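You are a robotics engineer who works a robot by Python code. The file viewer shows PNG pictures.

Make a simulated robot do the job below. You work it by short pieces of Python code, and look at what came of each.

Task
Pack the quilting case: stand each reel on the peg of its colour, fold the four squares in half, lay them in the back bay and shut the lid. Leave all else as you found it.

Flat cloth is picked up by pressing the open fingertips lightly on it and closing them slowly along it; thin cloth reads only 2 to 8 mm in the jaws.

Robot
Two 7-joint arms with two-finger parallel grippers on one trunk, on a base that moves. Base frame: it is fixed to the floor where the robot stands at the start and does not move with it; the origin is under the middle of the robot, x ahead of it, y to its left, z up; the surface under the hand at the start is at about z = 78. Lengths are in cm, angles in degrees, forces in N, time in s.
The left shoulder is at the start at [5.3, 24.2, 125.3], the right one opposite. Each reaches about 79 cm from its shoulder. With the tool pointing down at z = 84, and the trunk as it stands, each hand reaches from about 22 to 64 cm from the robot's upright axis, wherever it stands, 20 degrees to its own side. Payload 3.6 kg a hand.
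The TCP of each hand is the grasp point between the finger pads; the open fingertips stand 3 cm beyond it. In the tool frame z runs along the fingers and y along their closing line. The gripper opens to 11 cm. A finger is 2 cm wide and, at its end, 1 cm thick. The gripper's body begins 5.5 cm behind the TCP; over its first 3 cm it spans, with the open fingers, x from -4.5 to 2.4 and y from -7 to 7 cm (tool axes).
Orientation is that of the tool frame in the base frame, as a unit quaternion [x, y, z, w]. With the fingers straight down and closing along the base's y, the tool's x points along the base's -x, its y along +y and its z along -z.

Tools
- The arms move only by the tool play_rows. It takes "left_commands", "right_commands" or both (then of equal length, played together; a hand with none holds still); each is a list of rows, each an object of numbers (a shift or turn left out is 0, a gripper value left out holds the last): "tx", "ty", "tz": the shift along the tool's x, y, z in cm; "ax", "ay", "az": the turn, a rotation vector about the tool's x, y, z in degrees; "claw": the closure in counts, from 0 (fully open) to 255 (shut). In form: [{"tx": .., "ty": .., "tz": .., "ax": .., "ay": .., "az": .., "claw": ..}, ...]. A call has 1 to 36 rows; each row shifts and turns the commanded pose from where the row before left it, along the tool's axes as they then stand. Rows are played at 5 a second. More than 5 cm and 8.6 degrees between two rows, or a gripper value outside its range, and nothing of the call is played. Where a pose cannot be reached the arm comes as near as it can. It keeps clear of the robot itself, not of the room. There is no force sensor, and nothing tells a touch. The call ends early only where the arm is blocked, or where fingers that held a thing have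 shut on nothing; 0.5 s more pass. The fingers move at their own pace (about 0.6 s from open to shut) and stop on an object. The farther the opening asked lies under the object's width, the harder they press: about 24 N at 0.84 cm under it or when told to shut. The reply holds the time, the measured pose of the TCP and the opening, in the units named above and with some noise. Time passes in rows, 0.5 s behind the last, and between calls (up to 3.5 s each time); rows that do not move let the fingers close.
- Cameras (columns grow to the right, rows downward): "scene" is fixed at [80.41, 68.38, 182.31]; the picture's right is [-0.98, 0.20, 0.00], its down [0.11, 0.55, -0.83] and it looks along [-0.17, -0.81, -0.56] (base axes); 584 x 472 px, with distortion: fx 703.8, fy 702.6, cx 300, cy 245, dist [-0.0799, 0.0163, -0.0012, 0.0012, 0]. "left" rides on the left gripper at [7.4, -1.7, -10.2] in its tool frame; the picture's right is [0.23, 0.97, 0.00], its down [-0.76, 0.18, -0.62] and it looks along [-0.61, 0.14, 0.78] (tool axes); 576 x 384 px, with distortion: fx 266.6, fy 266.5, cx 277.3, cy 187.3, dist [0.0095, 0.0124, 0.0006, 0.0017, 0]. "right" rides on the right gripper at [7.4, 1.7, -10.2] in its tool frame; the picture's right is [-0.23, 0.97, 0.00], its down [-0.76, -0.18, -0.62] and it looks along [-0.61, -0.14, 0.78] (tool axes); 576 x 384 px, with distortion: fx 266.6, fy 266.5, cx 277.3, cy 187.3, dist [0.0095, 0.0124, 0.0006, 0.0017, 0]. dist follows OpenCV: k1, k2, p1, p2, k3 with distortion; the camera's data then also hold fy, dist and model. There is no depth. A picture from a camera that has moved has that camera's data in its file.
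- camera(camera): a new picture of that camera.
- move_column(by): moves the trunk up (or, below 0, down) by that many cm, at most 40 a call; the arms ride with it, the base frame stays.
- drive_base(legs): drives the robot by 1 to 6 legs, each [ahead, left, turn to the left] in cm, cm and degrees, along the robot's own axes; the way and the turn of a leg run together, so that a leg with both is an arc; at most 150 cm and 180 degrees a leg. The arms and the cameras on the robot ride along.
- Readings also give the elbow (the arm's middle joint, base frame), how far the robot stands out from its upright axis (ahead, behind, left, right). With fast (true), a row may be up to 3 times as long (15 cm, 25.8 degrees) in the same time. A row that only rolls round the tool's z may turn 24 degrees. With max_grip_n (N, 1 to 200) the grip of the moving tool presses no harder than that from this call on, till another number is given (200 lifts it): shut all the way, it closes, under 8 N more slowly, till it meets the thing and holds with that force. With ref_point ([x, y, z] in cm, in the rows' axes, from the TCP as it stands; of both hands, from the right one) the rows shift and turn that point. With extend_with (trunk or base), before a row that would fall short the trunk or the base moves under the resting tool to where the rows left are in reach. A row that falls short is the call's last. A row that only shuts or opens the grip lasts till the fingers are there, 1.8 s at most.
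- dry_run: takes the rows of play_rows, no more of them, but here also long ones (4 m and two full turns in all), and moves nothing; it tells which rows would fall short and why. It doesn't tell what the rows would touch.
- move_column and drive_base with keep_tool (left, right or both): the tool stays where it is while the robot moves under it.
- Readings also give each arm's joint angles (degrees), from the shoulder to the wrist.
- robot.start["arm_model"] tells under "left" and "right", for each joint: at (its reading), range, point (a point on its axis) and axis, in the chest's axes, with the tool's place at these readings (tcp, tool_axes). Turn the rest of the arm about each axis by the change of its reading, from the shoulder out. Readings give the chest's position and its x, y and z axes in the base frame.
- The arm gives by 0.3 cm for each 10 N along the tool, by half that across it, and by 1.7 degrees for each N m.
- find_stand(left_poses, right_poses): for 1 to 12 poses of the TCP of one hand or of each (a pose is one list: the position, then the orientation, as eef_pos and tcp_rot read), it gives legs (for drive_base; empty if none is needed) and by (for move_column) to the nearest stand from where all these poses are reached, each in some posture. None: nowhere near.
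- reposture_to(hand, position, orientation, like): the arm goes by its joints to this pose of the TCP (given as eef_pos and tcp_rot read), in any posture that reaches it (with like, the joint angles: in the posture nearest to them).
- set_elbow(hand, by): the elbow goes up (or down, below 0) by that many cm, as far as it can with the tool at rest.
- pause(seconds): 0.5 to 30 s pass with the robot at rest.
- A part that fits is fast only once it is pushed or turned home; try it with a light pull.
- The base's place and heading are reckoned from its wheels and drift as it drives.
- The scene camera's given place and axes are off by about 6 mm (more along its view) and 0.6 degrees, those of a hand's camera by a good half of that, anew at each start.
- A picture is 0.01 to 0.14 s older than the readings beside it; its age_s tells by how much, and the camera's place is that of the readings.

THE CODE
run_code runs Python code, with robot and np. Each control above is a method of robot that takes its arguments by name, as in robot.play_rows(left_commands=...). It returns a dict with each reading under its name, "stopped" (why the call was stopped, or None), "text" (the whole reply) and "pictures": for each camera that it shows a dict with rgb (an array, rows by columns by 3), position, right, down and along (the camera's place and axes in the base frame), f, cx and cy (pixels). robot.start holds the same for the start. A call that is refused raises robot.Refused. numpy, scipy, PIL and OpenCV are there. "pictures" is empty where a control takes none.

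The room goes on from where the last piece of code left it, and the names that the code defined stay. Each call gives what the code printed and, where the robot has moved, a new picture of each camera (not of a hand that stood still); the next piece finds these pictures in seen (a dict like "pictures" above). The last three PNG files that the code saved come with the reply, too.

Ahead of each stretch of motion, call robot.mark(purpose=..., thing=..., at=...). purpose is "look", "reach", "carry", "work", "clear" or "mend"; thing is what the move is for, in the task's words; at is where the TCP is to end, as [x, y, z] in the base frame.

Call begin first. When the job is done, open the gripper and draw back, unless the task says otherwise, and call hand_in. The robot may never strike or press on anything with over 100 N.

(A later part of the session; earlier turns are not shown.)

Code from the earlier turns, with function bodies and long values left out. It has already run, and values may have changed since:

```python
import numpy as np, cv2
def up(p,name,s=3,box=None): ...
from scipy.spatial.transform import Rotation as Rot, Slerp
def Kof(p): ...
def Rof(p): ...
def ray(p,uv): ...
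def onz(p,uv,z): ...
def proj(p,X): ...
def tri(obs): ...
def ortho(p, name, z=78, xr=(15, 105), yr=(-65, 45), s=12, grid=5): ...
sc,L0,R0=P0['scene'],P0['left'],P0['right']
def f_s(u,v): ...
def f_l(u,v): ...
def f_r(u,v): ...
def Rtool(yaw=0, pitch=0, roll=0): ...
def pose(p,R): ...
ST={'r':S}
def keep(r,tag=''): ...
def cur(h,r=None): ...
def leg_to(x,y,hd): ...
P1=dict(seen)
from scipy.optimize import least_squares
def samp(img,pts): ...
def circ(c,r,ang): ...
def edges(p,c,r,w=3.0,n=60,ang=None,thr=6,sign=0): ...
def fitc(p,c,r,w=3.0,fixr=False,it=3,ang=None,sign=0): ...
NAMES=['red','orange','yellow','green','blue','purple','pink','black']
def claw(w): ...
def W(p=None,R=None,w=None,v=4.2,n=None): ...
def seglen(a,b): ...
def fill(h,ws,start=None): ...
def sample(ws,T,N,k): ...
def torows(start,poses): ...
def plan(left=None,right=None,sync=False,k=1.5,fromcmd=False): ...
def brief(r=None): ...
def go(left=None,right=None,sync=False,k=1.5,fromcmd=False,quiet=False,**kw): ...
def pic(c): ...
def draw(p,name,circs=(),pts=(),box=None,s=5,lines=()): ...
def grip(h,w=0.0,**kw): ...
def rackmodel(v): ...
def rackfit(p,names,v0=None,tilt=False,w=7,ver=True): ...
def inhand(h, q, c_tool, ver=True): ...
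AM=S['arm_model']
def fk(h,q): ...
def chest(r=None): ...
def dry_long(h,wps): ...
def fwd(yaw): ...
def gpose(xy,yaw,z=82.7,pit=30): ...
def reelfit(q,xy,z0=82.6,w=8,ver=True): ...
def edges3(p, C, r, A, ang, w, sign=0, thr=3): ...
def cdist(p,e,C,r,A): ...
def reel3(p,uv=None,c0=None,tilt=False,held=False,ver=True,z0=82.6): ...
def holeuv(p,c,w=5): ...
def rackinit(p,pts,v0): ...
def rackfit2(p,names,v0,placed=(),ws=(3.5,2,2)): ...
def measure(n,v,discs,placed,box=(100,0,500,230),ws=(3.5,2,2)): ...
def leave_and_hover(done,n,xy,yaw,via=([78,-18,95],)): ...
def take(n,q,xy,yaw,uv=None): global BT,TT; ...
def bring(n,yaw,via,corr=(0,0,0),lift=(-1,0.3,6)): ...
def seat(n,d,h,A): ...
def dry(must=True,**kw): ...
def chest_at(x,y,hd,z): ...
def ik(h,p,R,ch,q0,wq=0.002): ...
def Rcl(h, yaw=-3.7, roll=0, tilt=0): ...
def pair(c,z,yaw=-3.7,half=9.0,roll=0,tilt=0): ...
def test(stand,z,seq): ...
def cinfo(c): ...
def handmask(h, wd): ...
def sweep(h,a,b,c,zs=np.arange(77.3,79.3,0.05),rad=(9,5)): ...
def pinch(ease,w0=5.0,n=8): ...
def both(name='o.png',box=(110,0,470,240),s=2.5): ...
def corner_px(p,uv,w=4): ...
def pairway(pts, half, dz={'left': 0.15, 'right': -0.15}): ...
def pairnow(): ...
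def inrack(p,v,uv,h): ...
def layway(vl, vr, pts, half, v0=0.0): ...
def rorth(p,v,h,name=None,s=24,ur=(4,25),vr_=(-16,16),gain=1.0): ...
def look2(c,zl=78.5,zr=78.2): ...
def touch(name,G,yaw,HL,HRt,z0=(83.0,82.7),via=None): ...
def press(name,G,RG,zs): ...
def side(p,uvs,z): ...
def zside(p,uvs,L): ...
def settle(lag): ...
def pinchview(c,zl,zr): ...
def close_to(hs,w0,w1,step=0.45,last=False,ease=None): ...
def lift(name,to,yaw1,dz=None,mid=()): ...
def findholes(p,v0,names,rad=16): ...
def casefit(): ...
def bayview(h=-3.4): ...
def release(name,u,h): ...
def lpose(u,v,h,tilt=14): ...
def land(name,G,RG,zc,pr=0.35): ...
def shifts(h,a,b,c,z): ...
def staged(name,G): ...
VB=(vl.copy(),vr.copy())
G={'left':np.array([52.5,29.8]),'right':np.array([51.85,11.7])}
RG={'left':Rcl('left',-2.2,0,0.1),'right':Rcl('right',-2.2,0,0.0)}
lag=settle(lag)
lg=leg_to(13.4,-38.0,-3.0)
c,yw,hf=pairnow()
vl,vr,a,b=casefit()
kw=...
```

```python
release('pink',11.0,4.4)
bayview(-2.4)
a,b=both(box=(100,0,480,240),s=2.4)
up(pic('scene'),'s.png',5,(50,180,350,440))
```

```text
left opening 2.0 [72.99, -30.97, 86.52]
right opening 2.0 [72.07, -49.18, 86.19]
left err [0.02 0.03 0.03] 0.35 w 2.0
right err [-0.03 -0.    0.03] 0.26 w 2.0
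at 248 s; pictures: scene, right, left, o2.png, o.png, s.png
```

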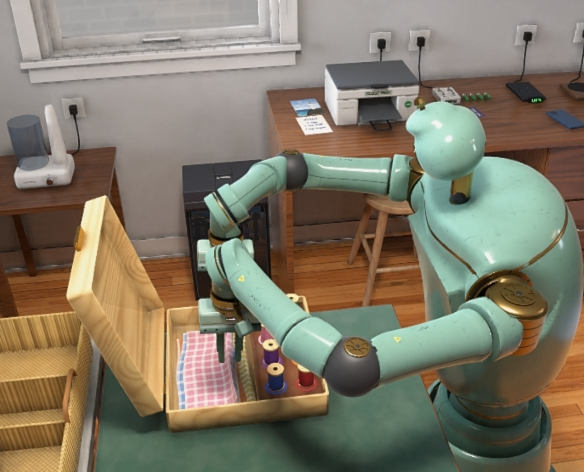

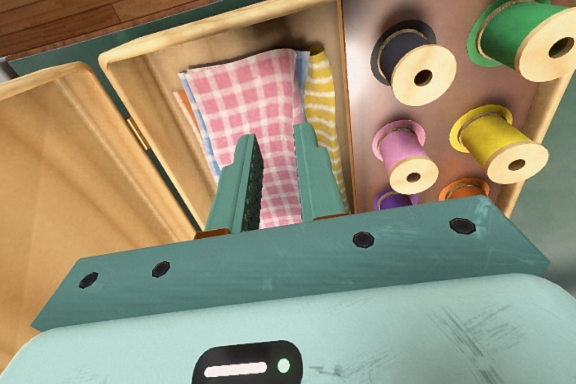

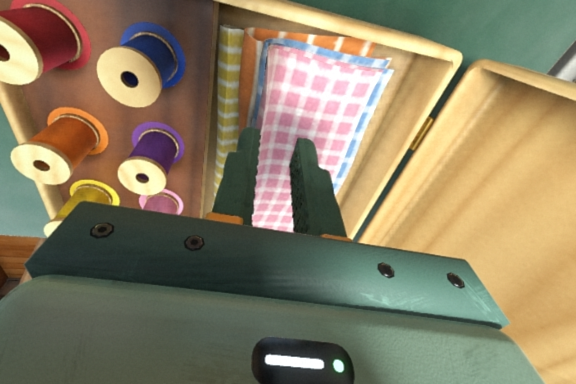

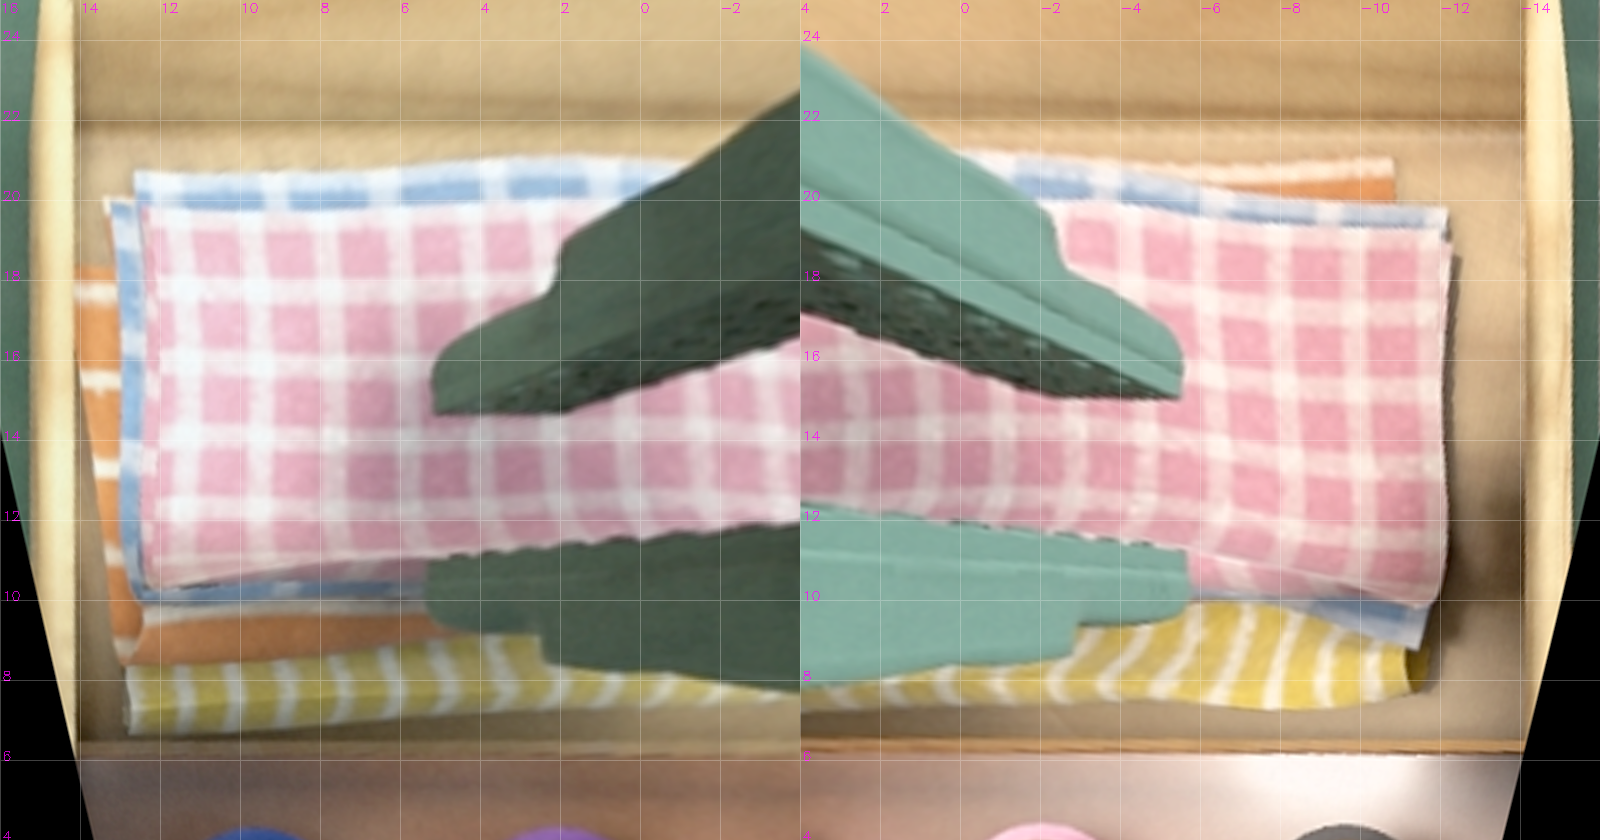

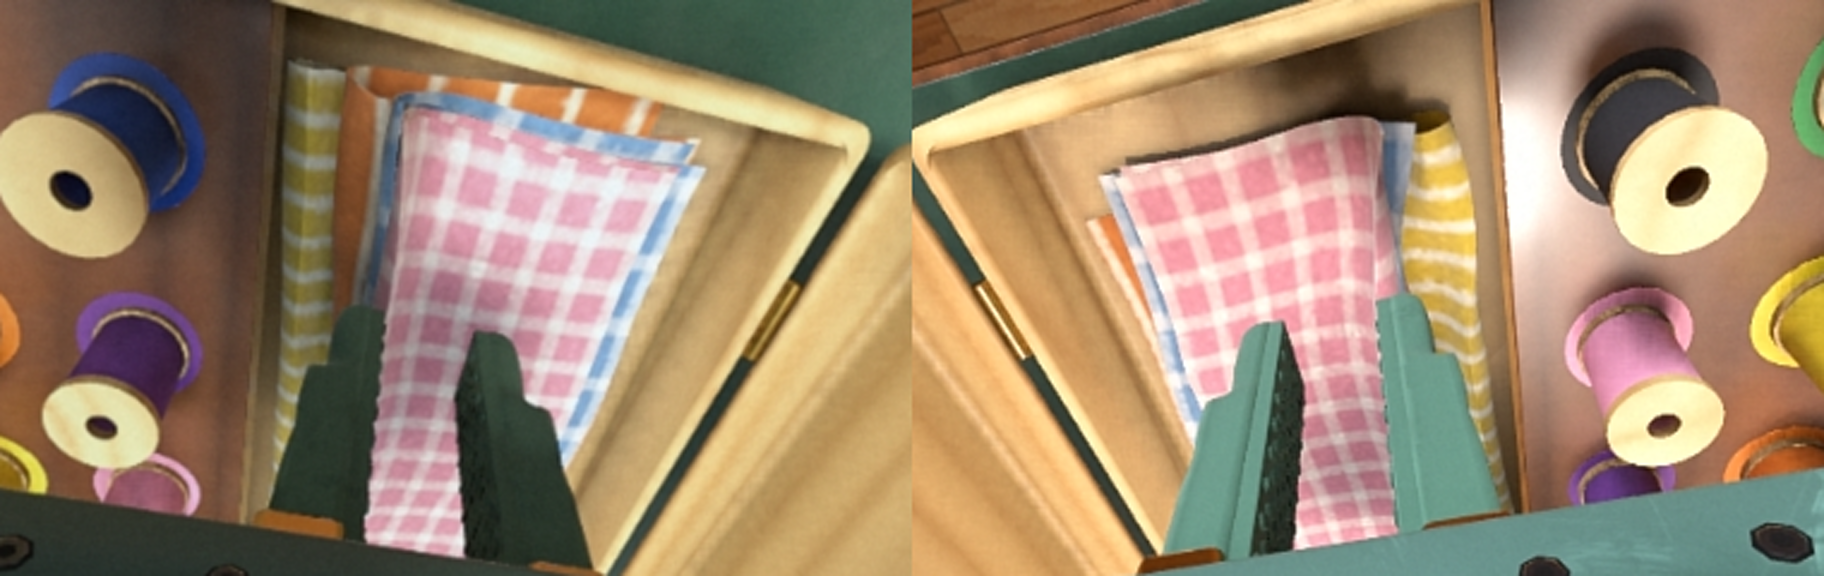

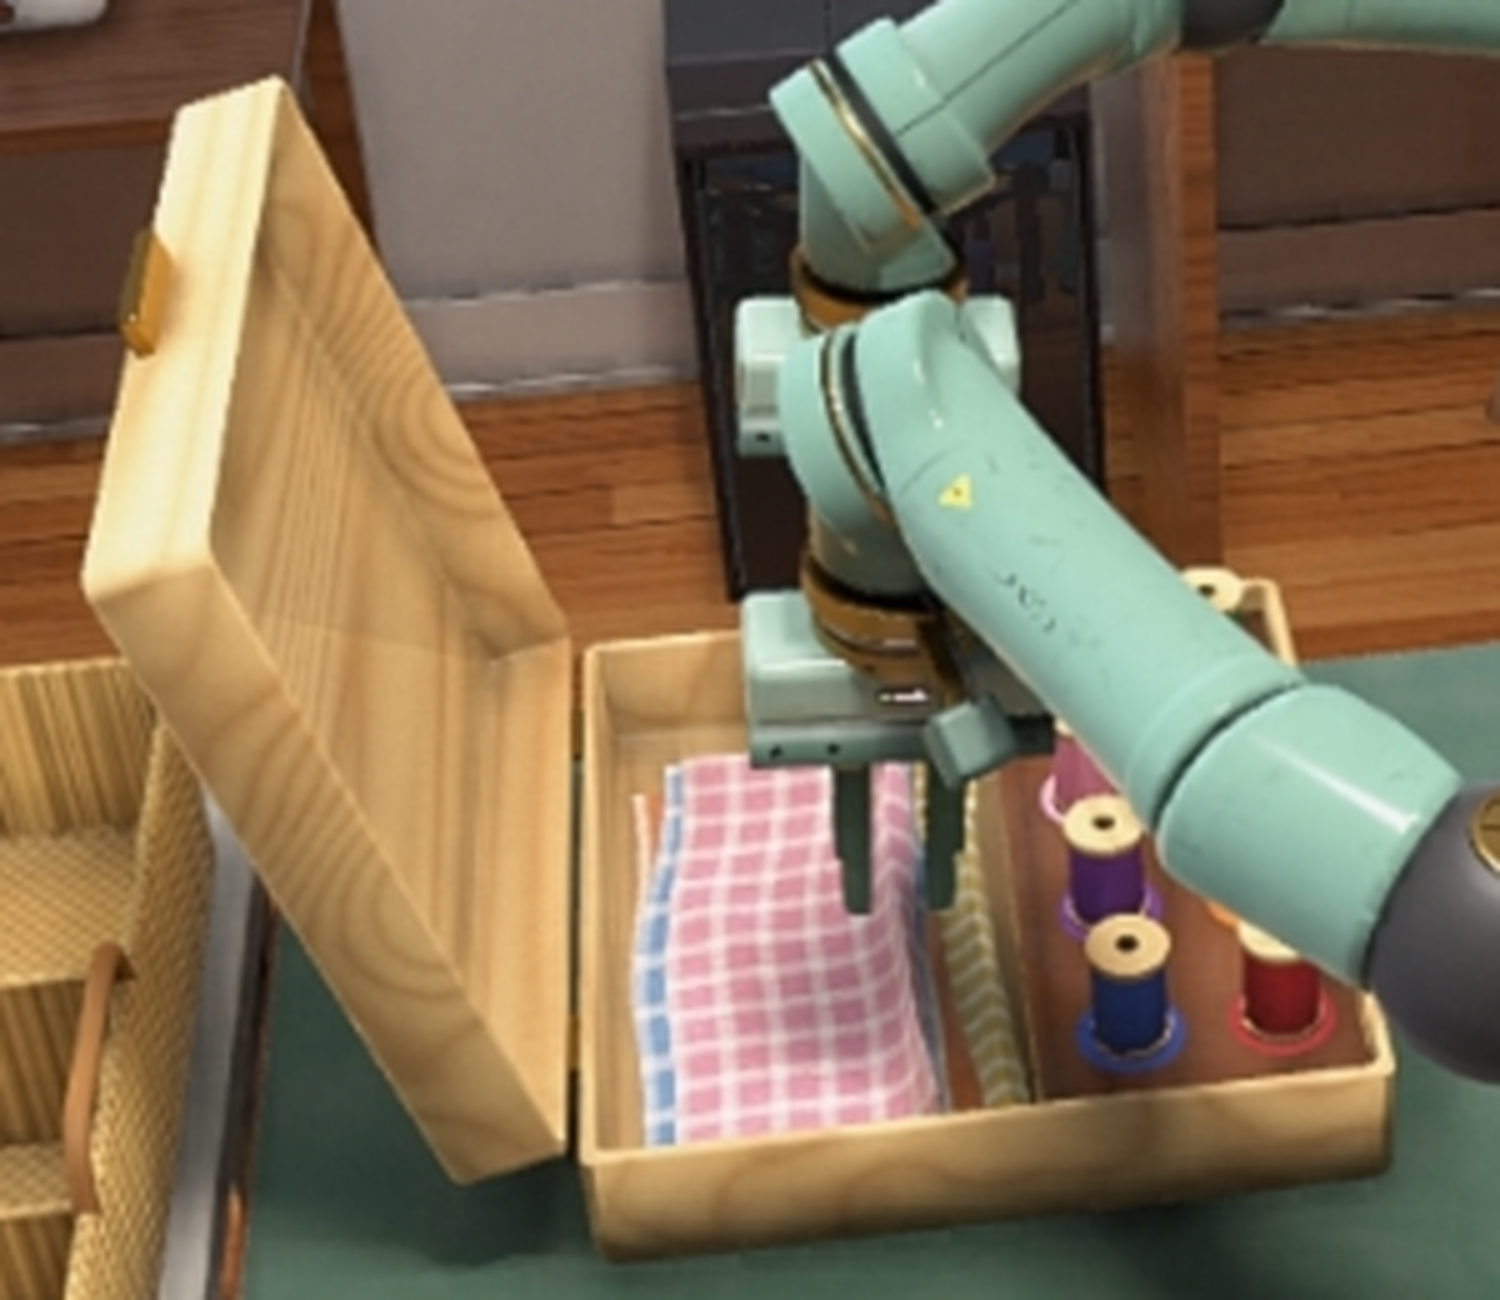

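```python
def avg(c,n=4):
    ps=[pic(c) for i in range(n)]; p=dict(ps[-1]); p['rgb']=np.mean([x['rgb'] for x in ps],0).astype(np.uint8); return p
a,b,s_=avg('left'),avg('right'),avg('scene')
up(a,'l.png',9,(205,15,345,135)); up(b,'r.png',9,(220,30,360,150)); up(s_,'s.png',11,(170,315,265,415))
```

```text
at 248 s; pictures: l.png, r.png, s.png
```

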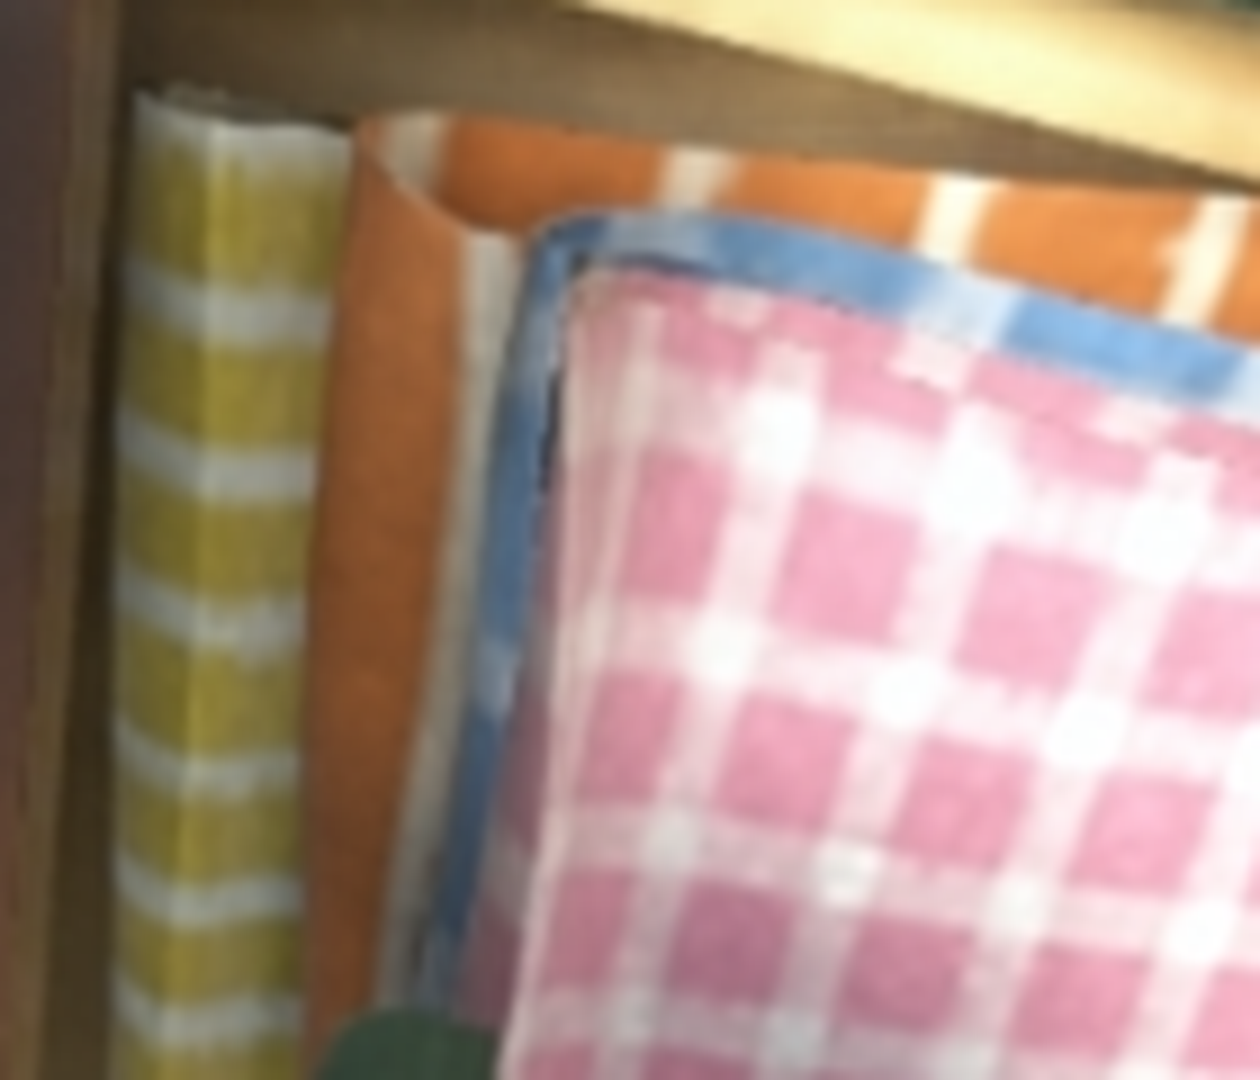

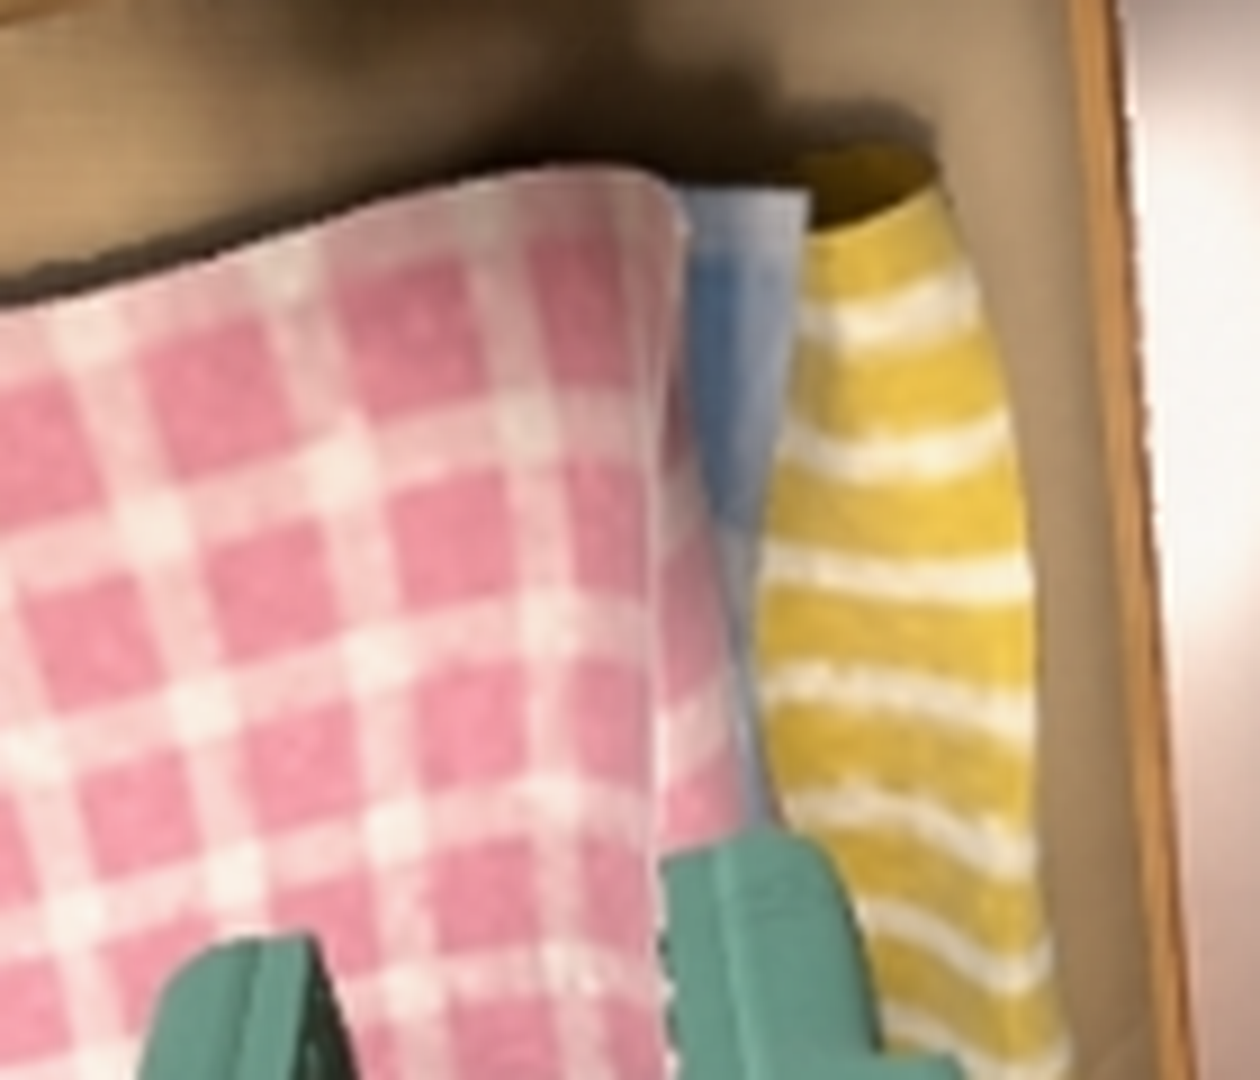

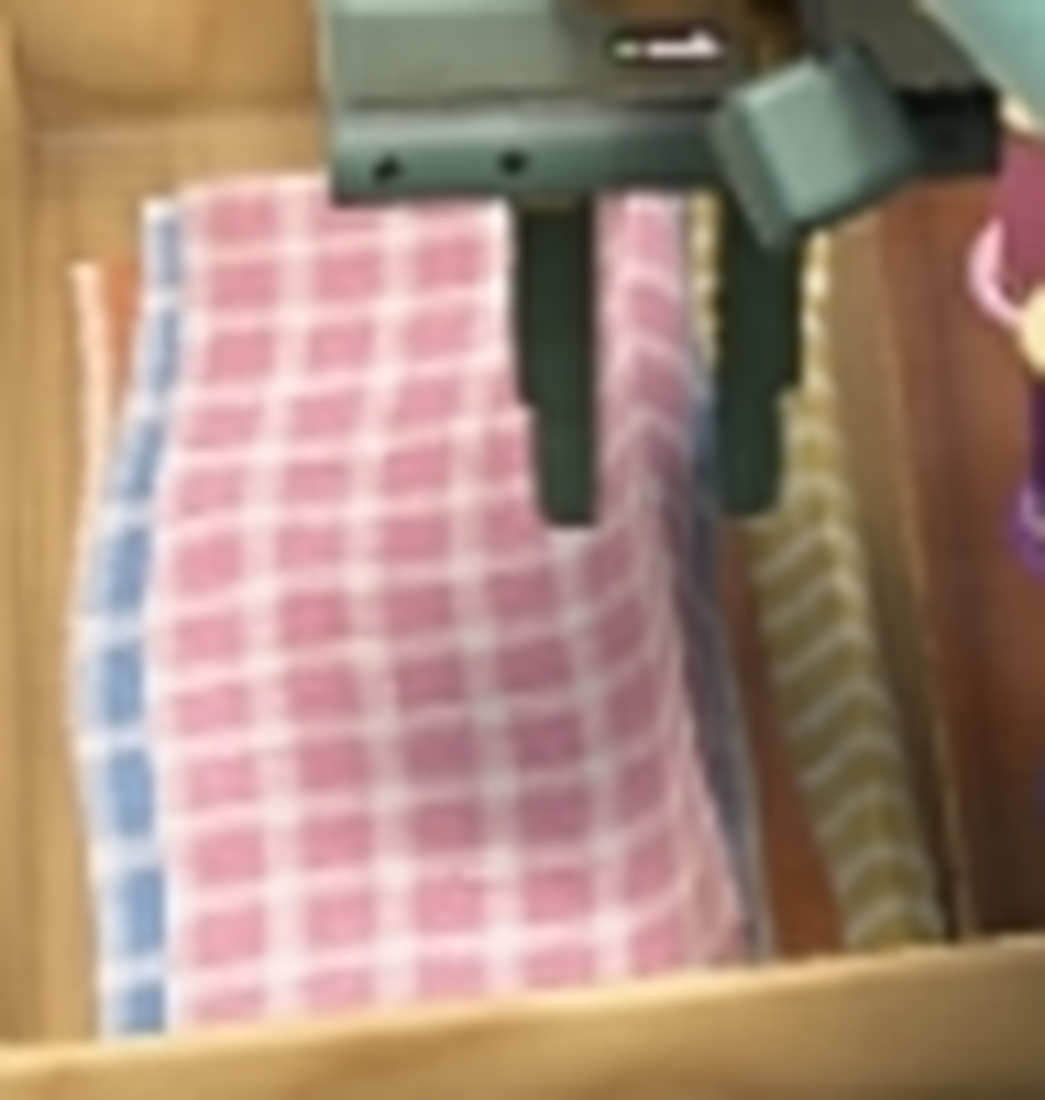

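```python
kw=layway(vl,vr,[(14.4,6.5,6,2.5,0.0),(14.2,3.2,6,1.5,0.0),(11.5,3.1,6,0.9,0.0),(9.4,2.7,6,0.8,0.0),(9.4,2.2,6,0.5,0.0),(9.4,2.2,6,0.5,0.0),(9.2,5.5,6,1.5,0.0),(11,12,5,3,0.0)],7.8,0.2)
dry(sync=True,**kw)
robot.mark(purpose='mend',thing='pink square',at=list((kw['left'][4]['p']+kw['right'][4]['p'])/2))
go(sync=True,k=1.0,**kw)
bayview(-2.4)
a,b=both(box=(100,0,480,240),s=2.4)
```

```text
18 rows: every row is in reach
left err [-0.07 -0.04  0.04] 0.45 w 0.0
right err [-0.07 -0.04  0.08] 0.31 w 0.0
at 252 s; pictures: scene, right, left, o2.png, s.png, o.png
```

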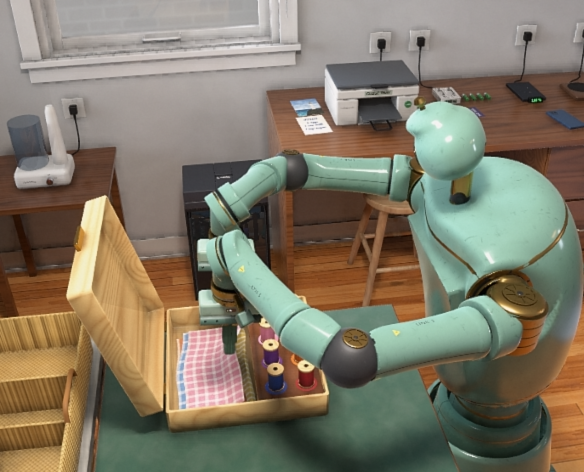

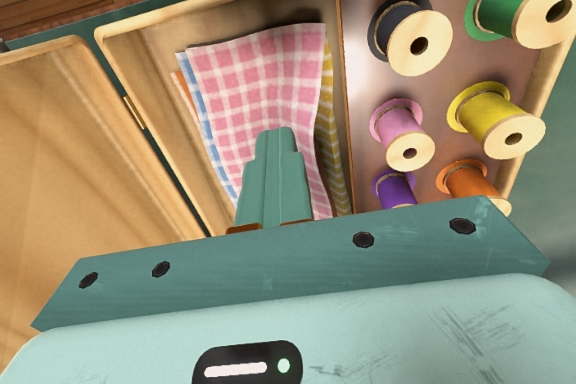

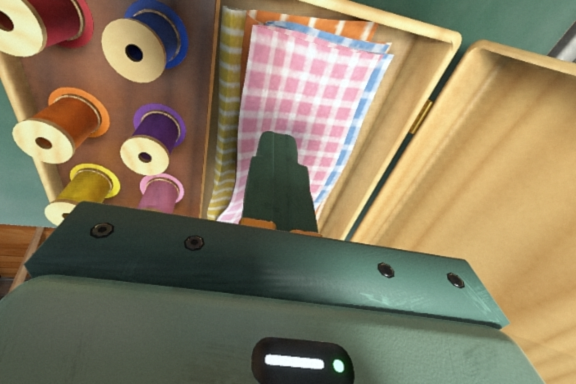

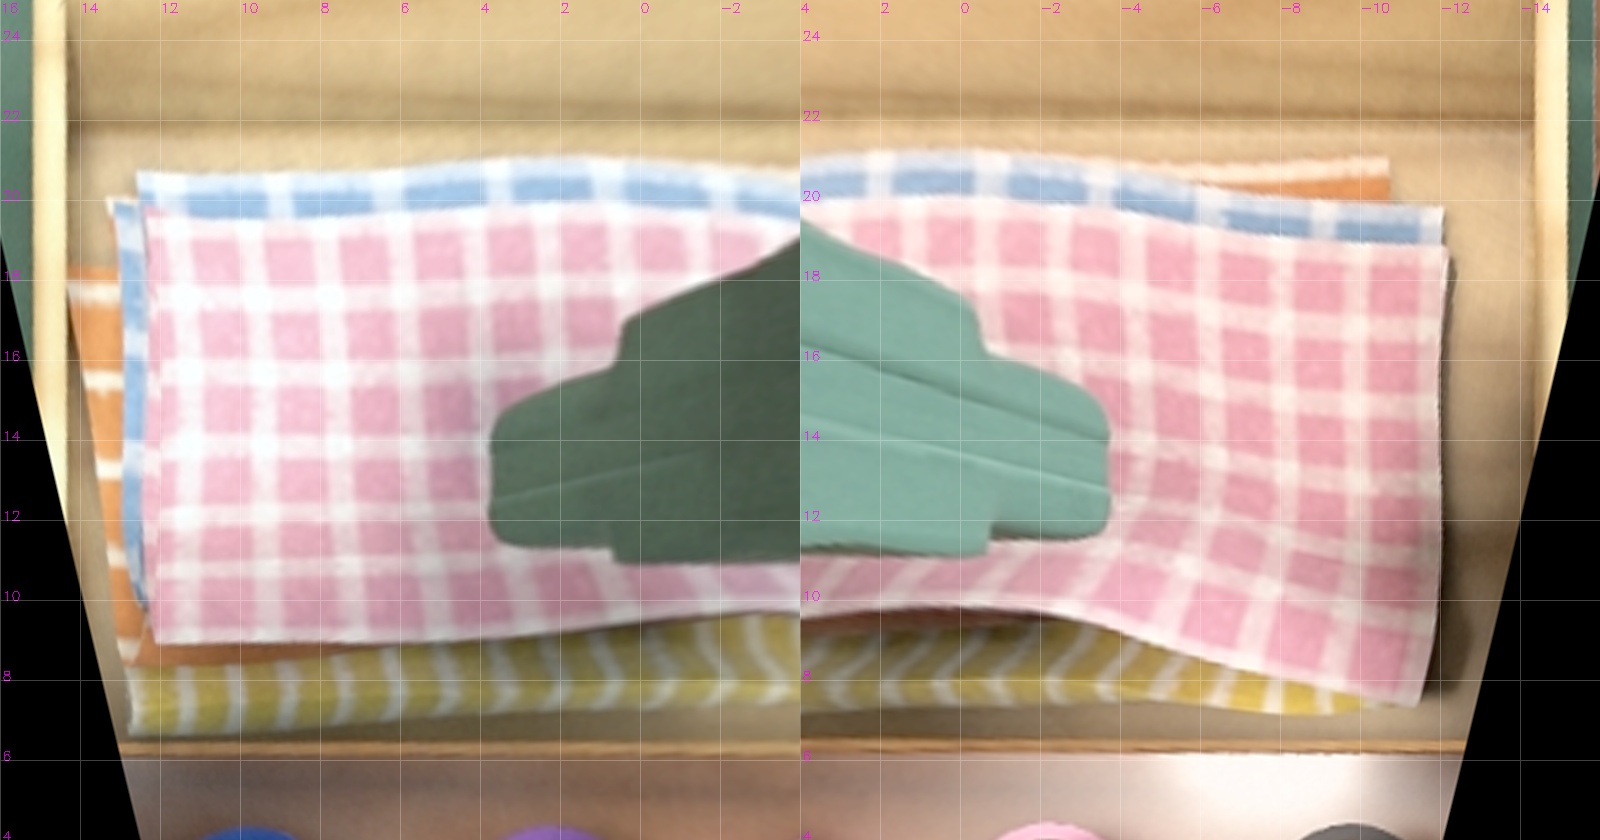

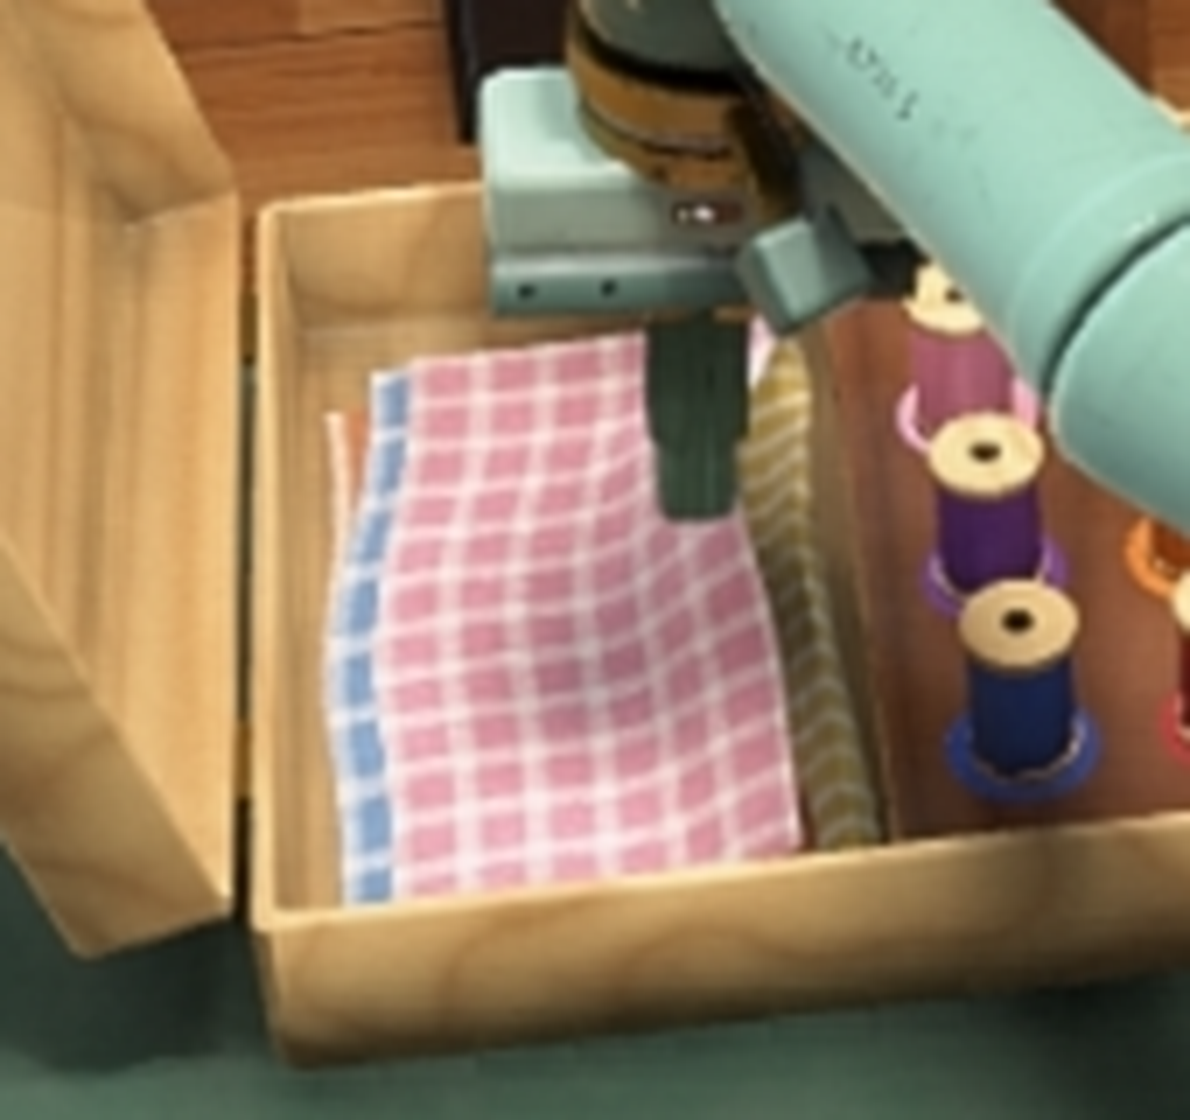

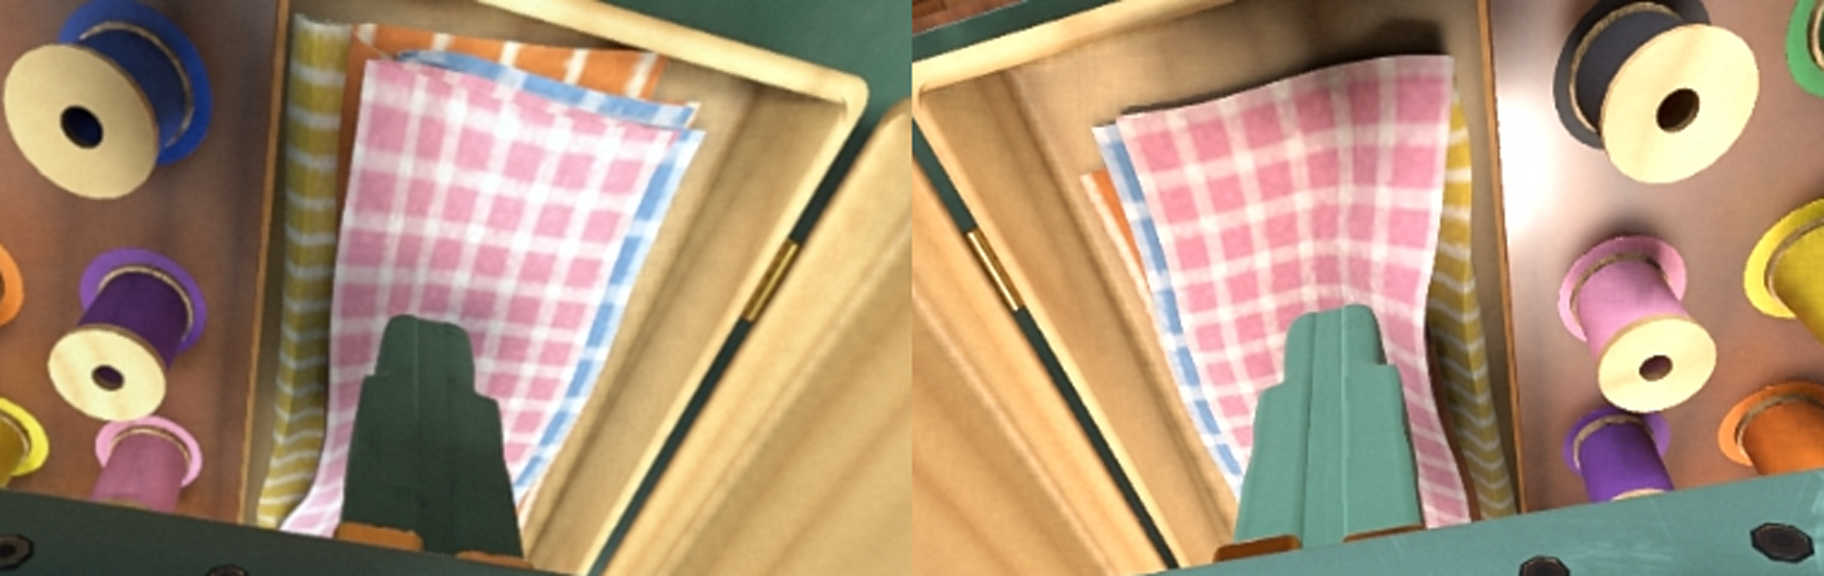

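```python
vs=np.r_[61.8,-38.4,83.0,np.radians(-3.3),0,0]
vs,Ms,As=rackfit2(P1['scene'],NAMES,vs)
def onv(p,v,uv,vv):
    A=rackmodel(v)[1]; d=A.T@ray(p,uv)[0]; o=A.T@(p['position']-v[:3]); return (o+d*(vv-o[1])/d[1]).round(2)
f5=lambda u,v:((u+.5)/5-.5+50,(v+.5)/5-.5+180)
for nm,uv,vv in[('rim front L',(216,562),15.2),('outer front L',(82,592),15.2),('rim hinge L',(568,1155),15.2),('outer hinge L',(463,1188),15.2),('rim front R',(280,74),-15.2),('outer front R',(176,110),-15.2),('rim hinge R',(570,638),-15.2),
                ('case back L',(582,1163),15.2),('case front L',(1395,1068),15.2),('case back R',(584,645),-15.2),('hinge L',(573,1085),9.4),('hinge R',(578,712),-9.4),('tab base L',(158,350),2.5),('tab tip L',(135,345),2.5)]:
    print(nm,onv(sc,vs,f5(*uv),vv))
a=pic('left'); b=pic('right')
print('hinge from hands',inrack(a,vl,(421,119),1.5),inrack(b,vr,(134,113),1.5),'outer side',inrack(a,vl,(430,23),1.4))
```

```text
rack [ 62.18 -36.13  85.11] [-3.29  0.16  0.59] inl 470 / 473 rms 0.16
rim front L [31.47 15.2  29.98]
outer front L [35.77 15.2  29.29]
rim hinge L [23.92 15.2   1.88]
outer hinge L [27.86 15.2   0.76]
rim front R [ 31.88 -15.2   30.37]
outer front R [ 36.04 -15.2   29.18]
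rim hinge R [ 24.21 -15.2    1.57]
case back L [23.48 15.2   1.39]
case front L [-6.41 15.2   1.6 ]
case back R [ 23.66 -15.2    1.11]
hinge L [24.08  9.4  -0.48]
hinge R [23.73 -9.4   2.2 ]
tab base L [34.68  2.5  29.8 ]
tab tip L [35.41  2.5  30.09]
hinge from hands [23.4   9.14  1.5 ] [23.46 -9.18  1.5 ] outer side [20.07 15.24  1.4 ]
at 252 s; pictures: none, as the robot has not moved
```

```python
HU,HH=23.8,1.55
def lidpose(v,al,r=24,vv=16.2,t=2.2,phi=0,dip=0):
    A=rackmodel(np.r_[v[:4],0,0])[1]; a=np.radians(al)
    rad=np.array([-np.cos(a),0,np.sin(a)]); nrm=np.array([np.sin(a),0,np.cos(a)])
    P=np.array([HU,vv,HH])+r*rad+t*nrm
    z=np.array([0,-1.,0]); x=-rad; M=np.c_[x,np.cross(z,x),z]
    M=Rot.from_rotvec(nrm*np.radians(phi)).as_matrix()@Rot.from_rotvec(-rad*np.radians(dip)).as_matrix()@M
    return v[:3]+A@P,Rot.from_matrix(A@M)
print(lidpose(vl,105)[0],lidpose(vl,105)[1].as_matrix().round(2),lidpose(vl,3,dip=10)[1].as_matrix().round(2),lidpose(vl,3,phi=20)[1].as_matrix().round(2))
def test1(stand,z,poses,q0):
    ch=chest_at(*stand,z); q=np.array(q0,float); print('stand',stand)
    for nm,(p,R) in poses:
        q,e,m,el=ik('left',p,R,ch,q); print('  ',nm,'err %.2f'%e,q.round(0),'margin',m.min().round(0),'j',m.argmin()+1,'elb',el.round(0))
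for stand in[(15,-12,-40),(14.5,-22,-40),(14,-28,-50)]:
  for phi in(0,):
    test1(stand,105.5,[('pre',lidpose(vl,105,vv=22,phi=phi))]+[(al,lidpose(vl,al,phi=phi)) for al in(105,85,65,45,25,3)],[112,60,-95,80,129,-117,8])
```

```text
[ 95.37720043 -25.38465143 107.42149818] [[-0.26  0.96 -0.06]
 [ 0.01 -0.06 -1.  ]
 [-0.97 -0.26 -0.  ]] [[ 1.    0.04 -0.07]
 [-0.06 -0.18 -0.98]
 [-0.05  0.98 -0.17]] [[ 0.96  0.05  0.29]
 [ 0.29 -0.   -0.96]
 [-0.05  1.   -0.02]]
stand (15, -12, -40)
   pre err 0.00 [ 81.  54. -22.  49. 158. -92. -26.] margin 6.0 j 5 elb [70.  6. 99.]
   105 err 0.00 [ 82.  46. -19.  49. 148. -88. -25.] margin 16.0 j 5 elb [70.  2. 98.]
   85 err 0.00 [ 62.  52.  -7.  83. 140. -74. -33.] margin 24.0 j 5 elb [68.  7. 93.]
   65 err 0.00 [ 44.  50.   8. 107. 129. -69. -41.] margin 35.0 j 5 elb [64. 10. 89.]
   45 err 0.00 [ 29.  40.  19. 124. 120. -70. -55.] margin 20.0 j 4 elb [59. 10. 83.]
   25 err 0.00 [ 15.  27.  23. 134. 116. -74. -79.] margin 10.0 j 4 elb [51.  9. 78.]
   3 err 0.00 [   5.   11.   24.  132.  117.  -82. -117.] margin 12.0 j 4 elb [41.  7. 75.]
stand (14.5, -22, -40)
   pre err 0.00 [  81.   58.  -12.   39.  163. -112.  -19.] margin 1.0 j 5 elb [ 69.  -2. 100.]
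   105 err 0.00 [  78.   51.   -4.   46.  150. -106.  -17.] margin 14.0 j 5 elb [69. -5. 98.]
   85 err 0.00 [ 55.  49.  18.  81. 144. -98. -22.] margin 20.0 j 5 elb [66. -2. 91.]
   65 err 0.00 [  41.   41.   34.  105.  140. -100.  -28.] margin 24.0 j 5 elb [62. -2. 85.]
   45 err 0.00 [  30.   28.   44.  122.  140. -107.  -41.] margin 22.0 j 4 elb [56. -4. 80.]
   25 err 0.00 [  21.   13.   51.  132.  144. -117.  -61.] margin 12.0 j 4 elb [48. -7. 75.]
   3 err 0.00 [  14.   -2.   54.  130.  148. -130.  -93.] margin 14.0 j 4 elb [ 40. -10.  74.]
stand (14, -28, -50)
   pre err 7.72 [ 170.  108. -116.   70.  164.  -91.  -20.] margin 0.0 j 5 elb [62. -0. 98.]
   105 err 6.97 [ 170.  106. -122.   75.  164.  -81.  -25.] margin 0.0 j 1 elb [63. -1. 99.]
   85 err 2.96 [ 170.  113. -115.   86.  164.  -86.  -36.] margin 0.0 j 1 elb [61. -0. 95.]
   65 err 0.29 [ 170.  125. -109.  101.  164.  -91.  -48.] margin 0.0 j 5 elb [57.  1. 91.]
   45 err 0.00 [ 163.  139. -105.  117.  164.  -90.  -68.] margin 0.0 j 5 elb [50.  2. 86.]
   25 err 2.26 [ 149.  147. -109.  125.  164.  -81. -105.] margin 0.0 j 2 elb [44.  4. 88.]
   3 err 4.40 [ 135.  147. -125.  124.  164.  -70. -156.] margin 0.0 j 2 elb [41.  7. 92.]
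at 252 s; pictures: none, as the robot has not moved
```

```python
def ik2(h,p,R,ch,q0,ez=100):
    c,C=ch; pc=C.T@(np.array(p)-c); Rc=C.T@R.as_matrix(); rg=np.array(AM[h]['range']); mid=rg.mean(1); half=(rg[:,1]-rg[:,0])/2
    def res(q):
        P,Q,pts,_=fk(h,q); m=np.maximum(0,np.abs(q-mid)-(half-25)); e=(C@pts[3]+c)[2]
        return np.r_[P-pc,np.degrees(Rot.from_matrix(Q@Rc.T).as_rotvec())*0.5,0.001*(q-q0),0.004*m,0.02*max(0,ez-e)]
    s=least_squares(res,np.clip(q0,rg[:,0]+1,rg[:,1]-1),bounds=(rg[:,0],rg[:,1]),xtol=1e-4,max_nfev=60)
    q=s.x; P,Q,pts,_=fk(h,q)
    return q,np.linalg.norm(s.fun[:6]),(half-np.abs(q-mid)),C@pts[3]+c
def scan(stand,z,r,phi,dips,ver=False):
    ch=chest_at(*stand,z); q=np.array([112,60,-95,60,129,-90,-10.]); worst=99;err=0;ez=999
    als=[105,105,85,65,45,25,3]
    for i,al in enumerate(als):
        f=(105-al)/102
        q,e,m,el=ik2('left',*lidpose(vl,al,r=r,vv=21 if i==0 else 16.2,phi=phi[0]+(phi[1]-phi[0])*f,dip=dips[0]+(dips[1]-dips[0])*f),ch,q)
        worst=min(worst,m.min());err=max(err,e);ez=min(ez,el[2])
        if ver: print('   ',al,round(e,2),q.round(0),el.round(0))
    return round(worst),round(err,2),round(ez)
for stand in[(15,-12,-40),(16,-4,-35),(14.5,-22,-40),(14,-30,-45)]:
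    for r in(20,):
        for phi in((0,0),(25,25),(-25,-25),(-25,0)):
            for dips in((0,0),(15,10),(-15,10)):
                print(stand,r,phi,dips,scan(stand,105.5,r,phi,dips))
```

```text
(15, -12, -40) 20 (0, 0) (0, 0) (0, np.float64(0.01), 90)
(15, -12, -40) 20 (0, 0) (15, 10) (2, np.float64(0.36), 95)
(15, -12, -40) 20 (0, 0) (-15, 10) (6, np.float64(0.0), 95)
(15, -12, -40) 20 (25, 25) (0, 0) (2, np.float64(0.0), 100)
(15, -12, -40) 20 (25, 25) (15, 10) (2, np.float64(2.25), 99)
(15, -12, -40) 20 (25, 25) (-15, 10) (2, np.float64(0.0), 103)
(15, -12, -40) 20 (-25, -25) (0, 0) (0, np.float64(0.01), 84)
(15, -12, -40) 20 (-25, -25) (15, 10) (0, np.float64(0.01), 79)
(15, -12, -40) 20 (-25, -25) (-15, 10) (0, np.float64(0.01), 84)
(15, -12, -40) 20 (-25, 0) (0, 0) (0, np.float64(0.01), 89)
(15, -12, -40) 20 (-25, 0) (15, 10) (0, np.float64(0.01), 77)
(15, -12, -40) 20 (-25, 0) (-15, 10) (0, np.float64(0.0), 90)
(16, -4, -35) 20 (0, 0) (0, 0) (5, np.float64(0.01), 89)
(16, -4, -35) 20 (0, 0) (15, 10) (9, np.float64(1.91), 96)
(16, -4, -35) 20 (0, 0) (-15, 10) (17, np.float64(0.0), 97)
(16, -4, -35) 20 (25, 25) (0, 0) (10, np.float64(0.17), 99)
(16, -4, -35) 20 (25, 25) (15, 10) (9, np.float64(3.97), 99)
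(16, -4, -35) 20 (25, 25) (-15, 10) (10, np.float64(0.0), 99)
(16, -4, -35) 20 (-25, -25) (0, 0) (0, np.float64(0.01), 87)
(16, -4, -35) 20 (-25, -25) (15, 10) (2, np.float64(1.25), 79)
(16, -4, -35) 20 (-25, -25) (-15, 10) (0, np.float64(0.01), 87)
(16, -4, -35) 20 (-25, 0) (0, 0) (0, np.float64(0.01), 89)
(16, -4, -35) 20 (-25, 0) (15, 10) (0, np.float64(1.25), 78)
(16, -4, -35) 20 (-25, 0) (-15, 10) (0, np.float64(0.0), 91)
(14.5, -22, -40) 20 (0, 0) (0, 0) (0, np.float64(0.0), 91)
(14.5, -22, -40) 20 (0, 0) (15, 10) (0, np.float64(1.31), 93)
(14.5, -22, -40) 20 (0, 0) (-15, 10) (0, np.float64(0.0), 94)
(14.5, -22, -40) 20 (25, 25) (0, 0) (3, np.float64(0.01), 90)
(14.5, -22, -40) 20 (25, 25) (15, 10) (0, np.float64(2.92), 97)
(14.5, -22, -40) 20 (25, 25) (-15, 10) (3, np.float64(0.0), 101)
(14.5, -22, -40) 20 (-25, -25) (0, 0) (0, np.float64(1.06), 78)
(14.5, -22, -40) 20 (-25, -25) (15, 10) (0, np.float64(2.34), 81)
(14.5, -22, -40) 20 (-25, -25) (-15, 10) (0, np.float64(1.28), 79)
(14.5, -22, -40) 20 (-25, 0) (0, 0) (0, np.float64(0.01), 87)
(14.5, -22, -40) 20 (-25, 0) (15, 10) (0, np.float64(0.03), 85)
(14.5, -22, -40) 20 (-25, 0) (-15, 10) (0, np.float64(0.01), 87)
(14, -30, -45) 20 (0, 0) (0, 0) (0, np.float64(0.01), 85)
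(14, -30, -45) 20 (0, 0) (15, 10) (0, np.float64(22.38), 93)
(14, -30, -45) 20 (0, 0) (-15, 10) (0, np.float64(2.85), 87)
(14, -30, -45) 20 (25, 25) (0, 0) (1, np.float64(0.7), 92)
(14, -30, -45) 20 (25, 25) (15, 10) (0, np.float64(26.49), 92)
(14, -30, -45) 20 (25, 25) (-15, 10) (10, np.float64(0.0), 95)
(14, -30, -45) 20 (-25, -25) (0, 0) (0, np.float64(11.4), 82)
(14, -30, -45) 20 (-25, -25) (15, 10) (0, np.float64(17.48), 84)
(14, -30, -45) 20 (-25, -25) (-15, 10) (0, np.float64(9.96), 83)
(14, -30, -45) 20 (-25, 0) (0, 0) (0, np.float64(11.4), 82)
(14, -30, -45) 20 (-25, 0) (15, 10) (0, np.float64(17.48), 84)
(14, -30, -45) 20 (-25, 0) (-15, 10) (0, np.float64(5.89), 83)
at 252 s; pictures: none, as the robot has not moved
```

```python
def lidR(v,al,r=22,ins=2.0,t=2.2,phi=0,dip=0):
    # right hand at the lid's right side; ins: tips past the side face's middle, along the fingers
    A=rackmodel(np.r_[v[:4],0,0])[1]; a=np.radians(al)
    rad=np.array([-np.cos(a),0,np.sin(a)]); nrm=np.array([np.sin(a),0,np.cos(a)])
    C=np.array([HU,-15.25,HH])+r*rad+t*nrm
    z=np.array([0,1.,0]); x=-rad; M=np.c_[x,np.cross(z,x),z]
    M=Rot.from_rotvec(-nrm*np.radians(phi)).as_matrix()@Rot.from_rotvec(rad*np.radians(dip)).as_matrix()@M
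    P=C+M[:,2]*(ins-3)
    return v[:3]+A@P,Rot.from_matrix(A@M)
print(lidR(vr,105,dip=-40)[1].as_matrix()[:,2].round(2),lidR(vr,3,dip=10)[1].as_matrix()[:,2].round(2),lidR(vr,3,phi=20)[1].as_matrix()[:,2].round(2))
def scanR(r,phi,dips,ver=False):
    ch=chest(); q=np.array(ST['r']['right_joint angles']); worst=99;err=0;ez=999;j4=999
    als=[105,105,95,85,65,45,25,3]
    for i,al in enumerate(als):
        f=(105-al)/102; dp=np.interp(al,[3,45,105],dips[::-1])
        q,e,m,el=ik2('right',*lidR(vr,al,r=r,ins=-3 if i==0 else 2+2.2*max(0,np.sin(np.radians(-dp)))/np.cos(np.radians(dp)),phi=phi[0]+(phi[1]-phi[0])*f,dip=dp),ch,q,ez=70)
        worst=min(worst,m.min());err=max(err,e);ez=min(ez,el[2]); j4=min(j4,q[3])
        if ver: print('   ',al,round(e,2),q.round(0),el.round(0))
    return round(worst),round(float(err),2),round(ez),round(j4)
for r in(20,24):
    for phi in((0,0),(20,20),(0,30),(20,40),(-15,20)):
        for dips in((-50,-15,5),(-45,-10,10),(-55,-20,10)):
            print(r,phi,dips,scanR(r,phi,dips))
```

```text
[ 0.66  0.74 -0.17] [ 0.04  0.98 -0.17] [ 0.39  0.92 -0.02]
20 (0, 0) (-50, -15, 5) (21, 0.0, 79, 59)
20 (0, 0) (-45, -10, 10) (21, 0.0, 79, 55)
20 (0, 0) (-55, -20, 10) (21, 0.0, 80, 61)
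20 (20, 20) (-50, -15, 5) (32, 0.0, 80, 53)
20 (20, 20) (-45, -10, 10) (30, 0.0, 81, 47)
20 (20, 20) (-55, -20, 10) (30, 0.0, 82, 56)
20 (0, 30) (-50, -15, 5) (24, 0.0, 79, 59)
20 (0, 30) (-45, -10, 10) (23, 0.0, 80, 55)
20 (0, 30) (-55, -20, 10) (23, 0.0, 81, 61)
20 (20, 40) (-50, -15, 5) (17, 0.0, 87, 53)
20 (20, 40) (-45, -10, 10) (16, 0.0, 86, 47)
20 (20, 40) (-55, -20, 10) (16, 0.0, 89, 56)
20 (-15, 20) (-50, -15, 5) (31, 0.0, 77, 62)
20 (-15, 20) (-45, -10, 10) (28, 0.0, 78, 59)
20 (-15, 20) (-55, -20, 10) (30, 0.0, 78, 64)
24 (0, 0) (-50, -15, 5) (21, 0.0, 78, 52)
24 (0, 0) (-45, -10, 10) (20, 0.0, 78, 48)
24 (0, 0) (-55, -20, 10) (21, 0.0, 79, 55)
24 (20, 20) (-50, -15, 5) (23, 0.0, 81, 43)
24 (20, 20) (-45, -10, 10) (22, 0.0, 82, 36)
24 (20, 20) (-55, -20, 10) (22, 0.0, 83, 48)
24 (0, 30) (-50, -15, 5) (16, 0.0, 79, 52)
24 (0, 30) (-45, -10, 10) (15, 0.0, 80, 48)
24 (0, 30) (-55, -20, 10) (15, 0.0, 81, 55)
24 (20, 40) (-50, -15, 5) (10, 0.0, 89, 43)
24 (20, 40) (-45, -10, 10) (8, 0.0, 88, 36)
24 (20, 40) (-55, -20, 10) (8, 0.0, 91, 48)
24 (-15, 20) (-50, -15, 5) (23, 0.0, 76, 57)
24 (-15, 20) (-45, -10, 10) (22, 0.0, 78, 54)
24 (-15, 20) (-55, -20, 10) (22, 0.0, 78, 59)
at 252 s; pictures: none, as the robot has not moved
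```

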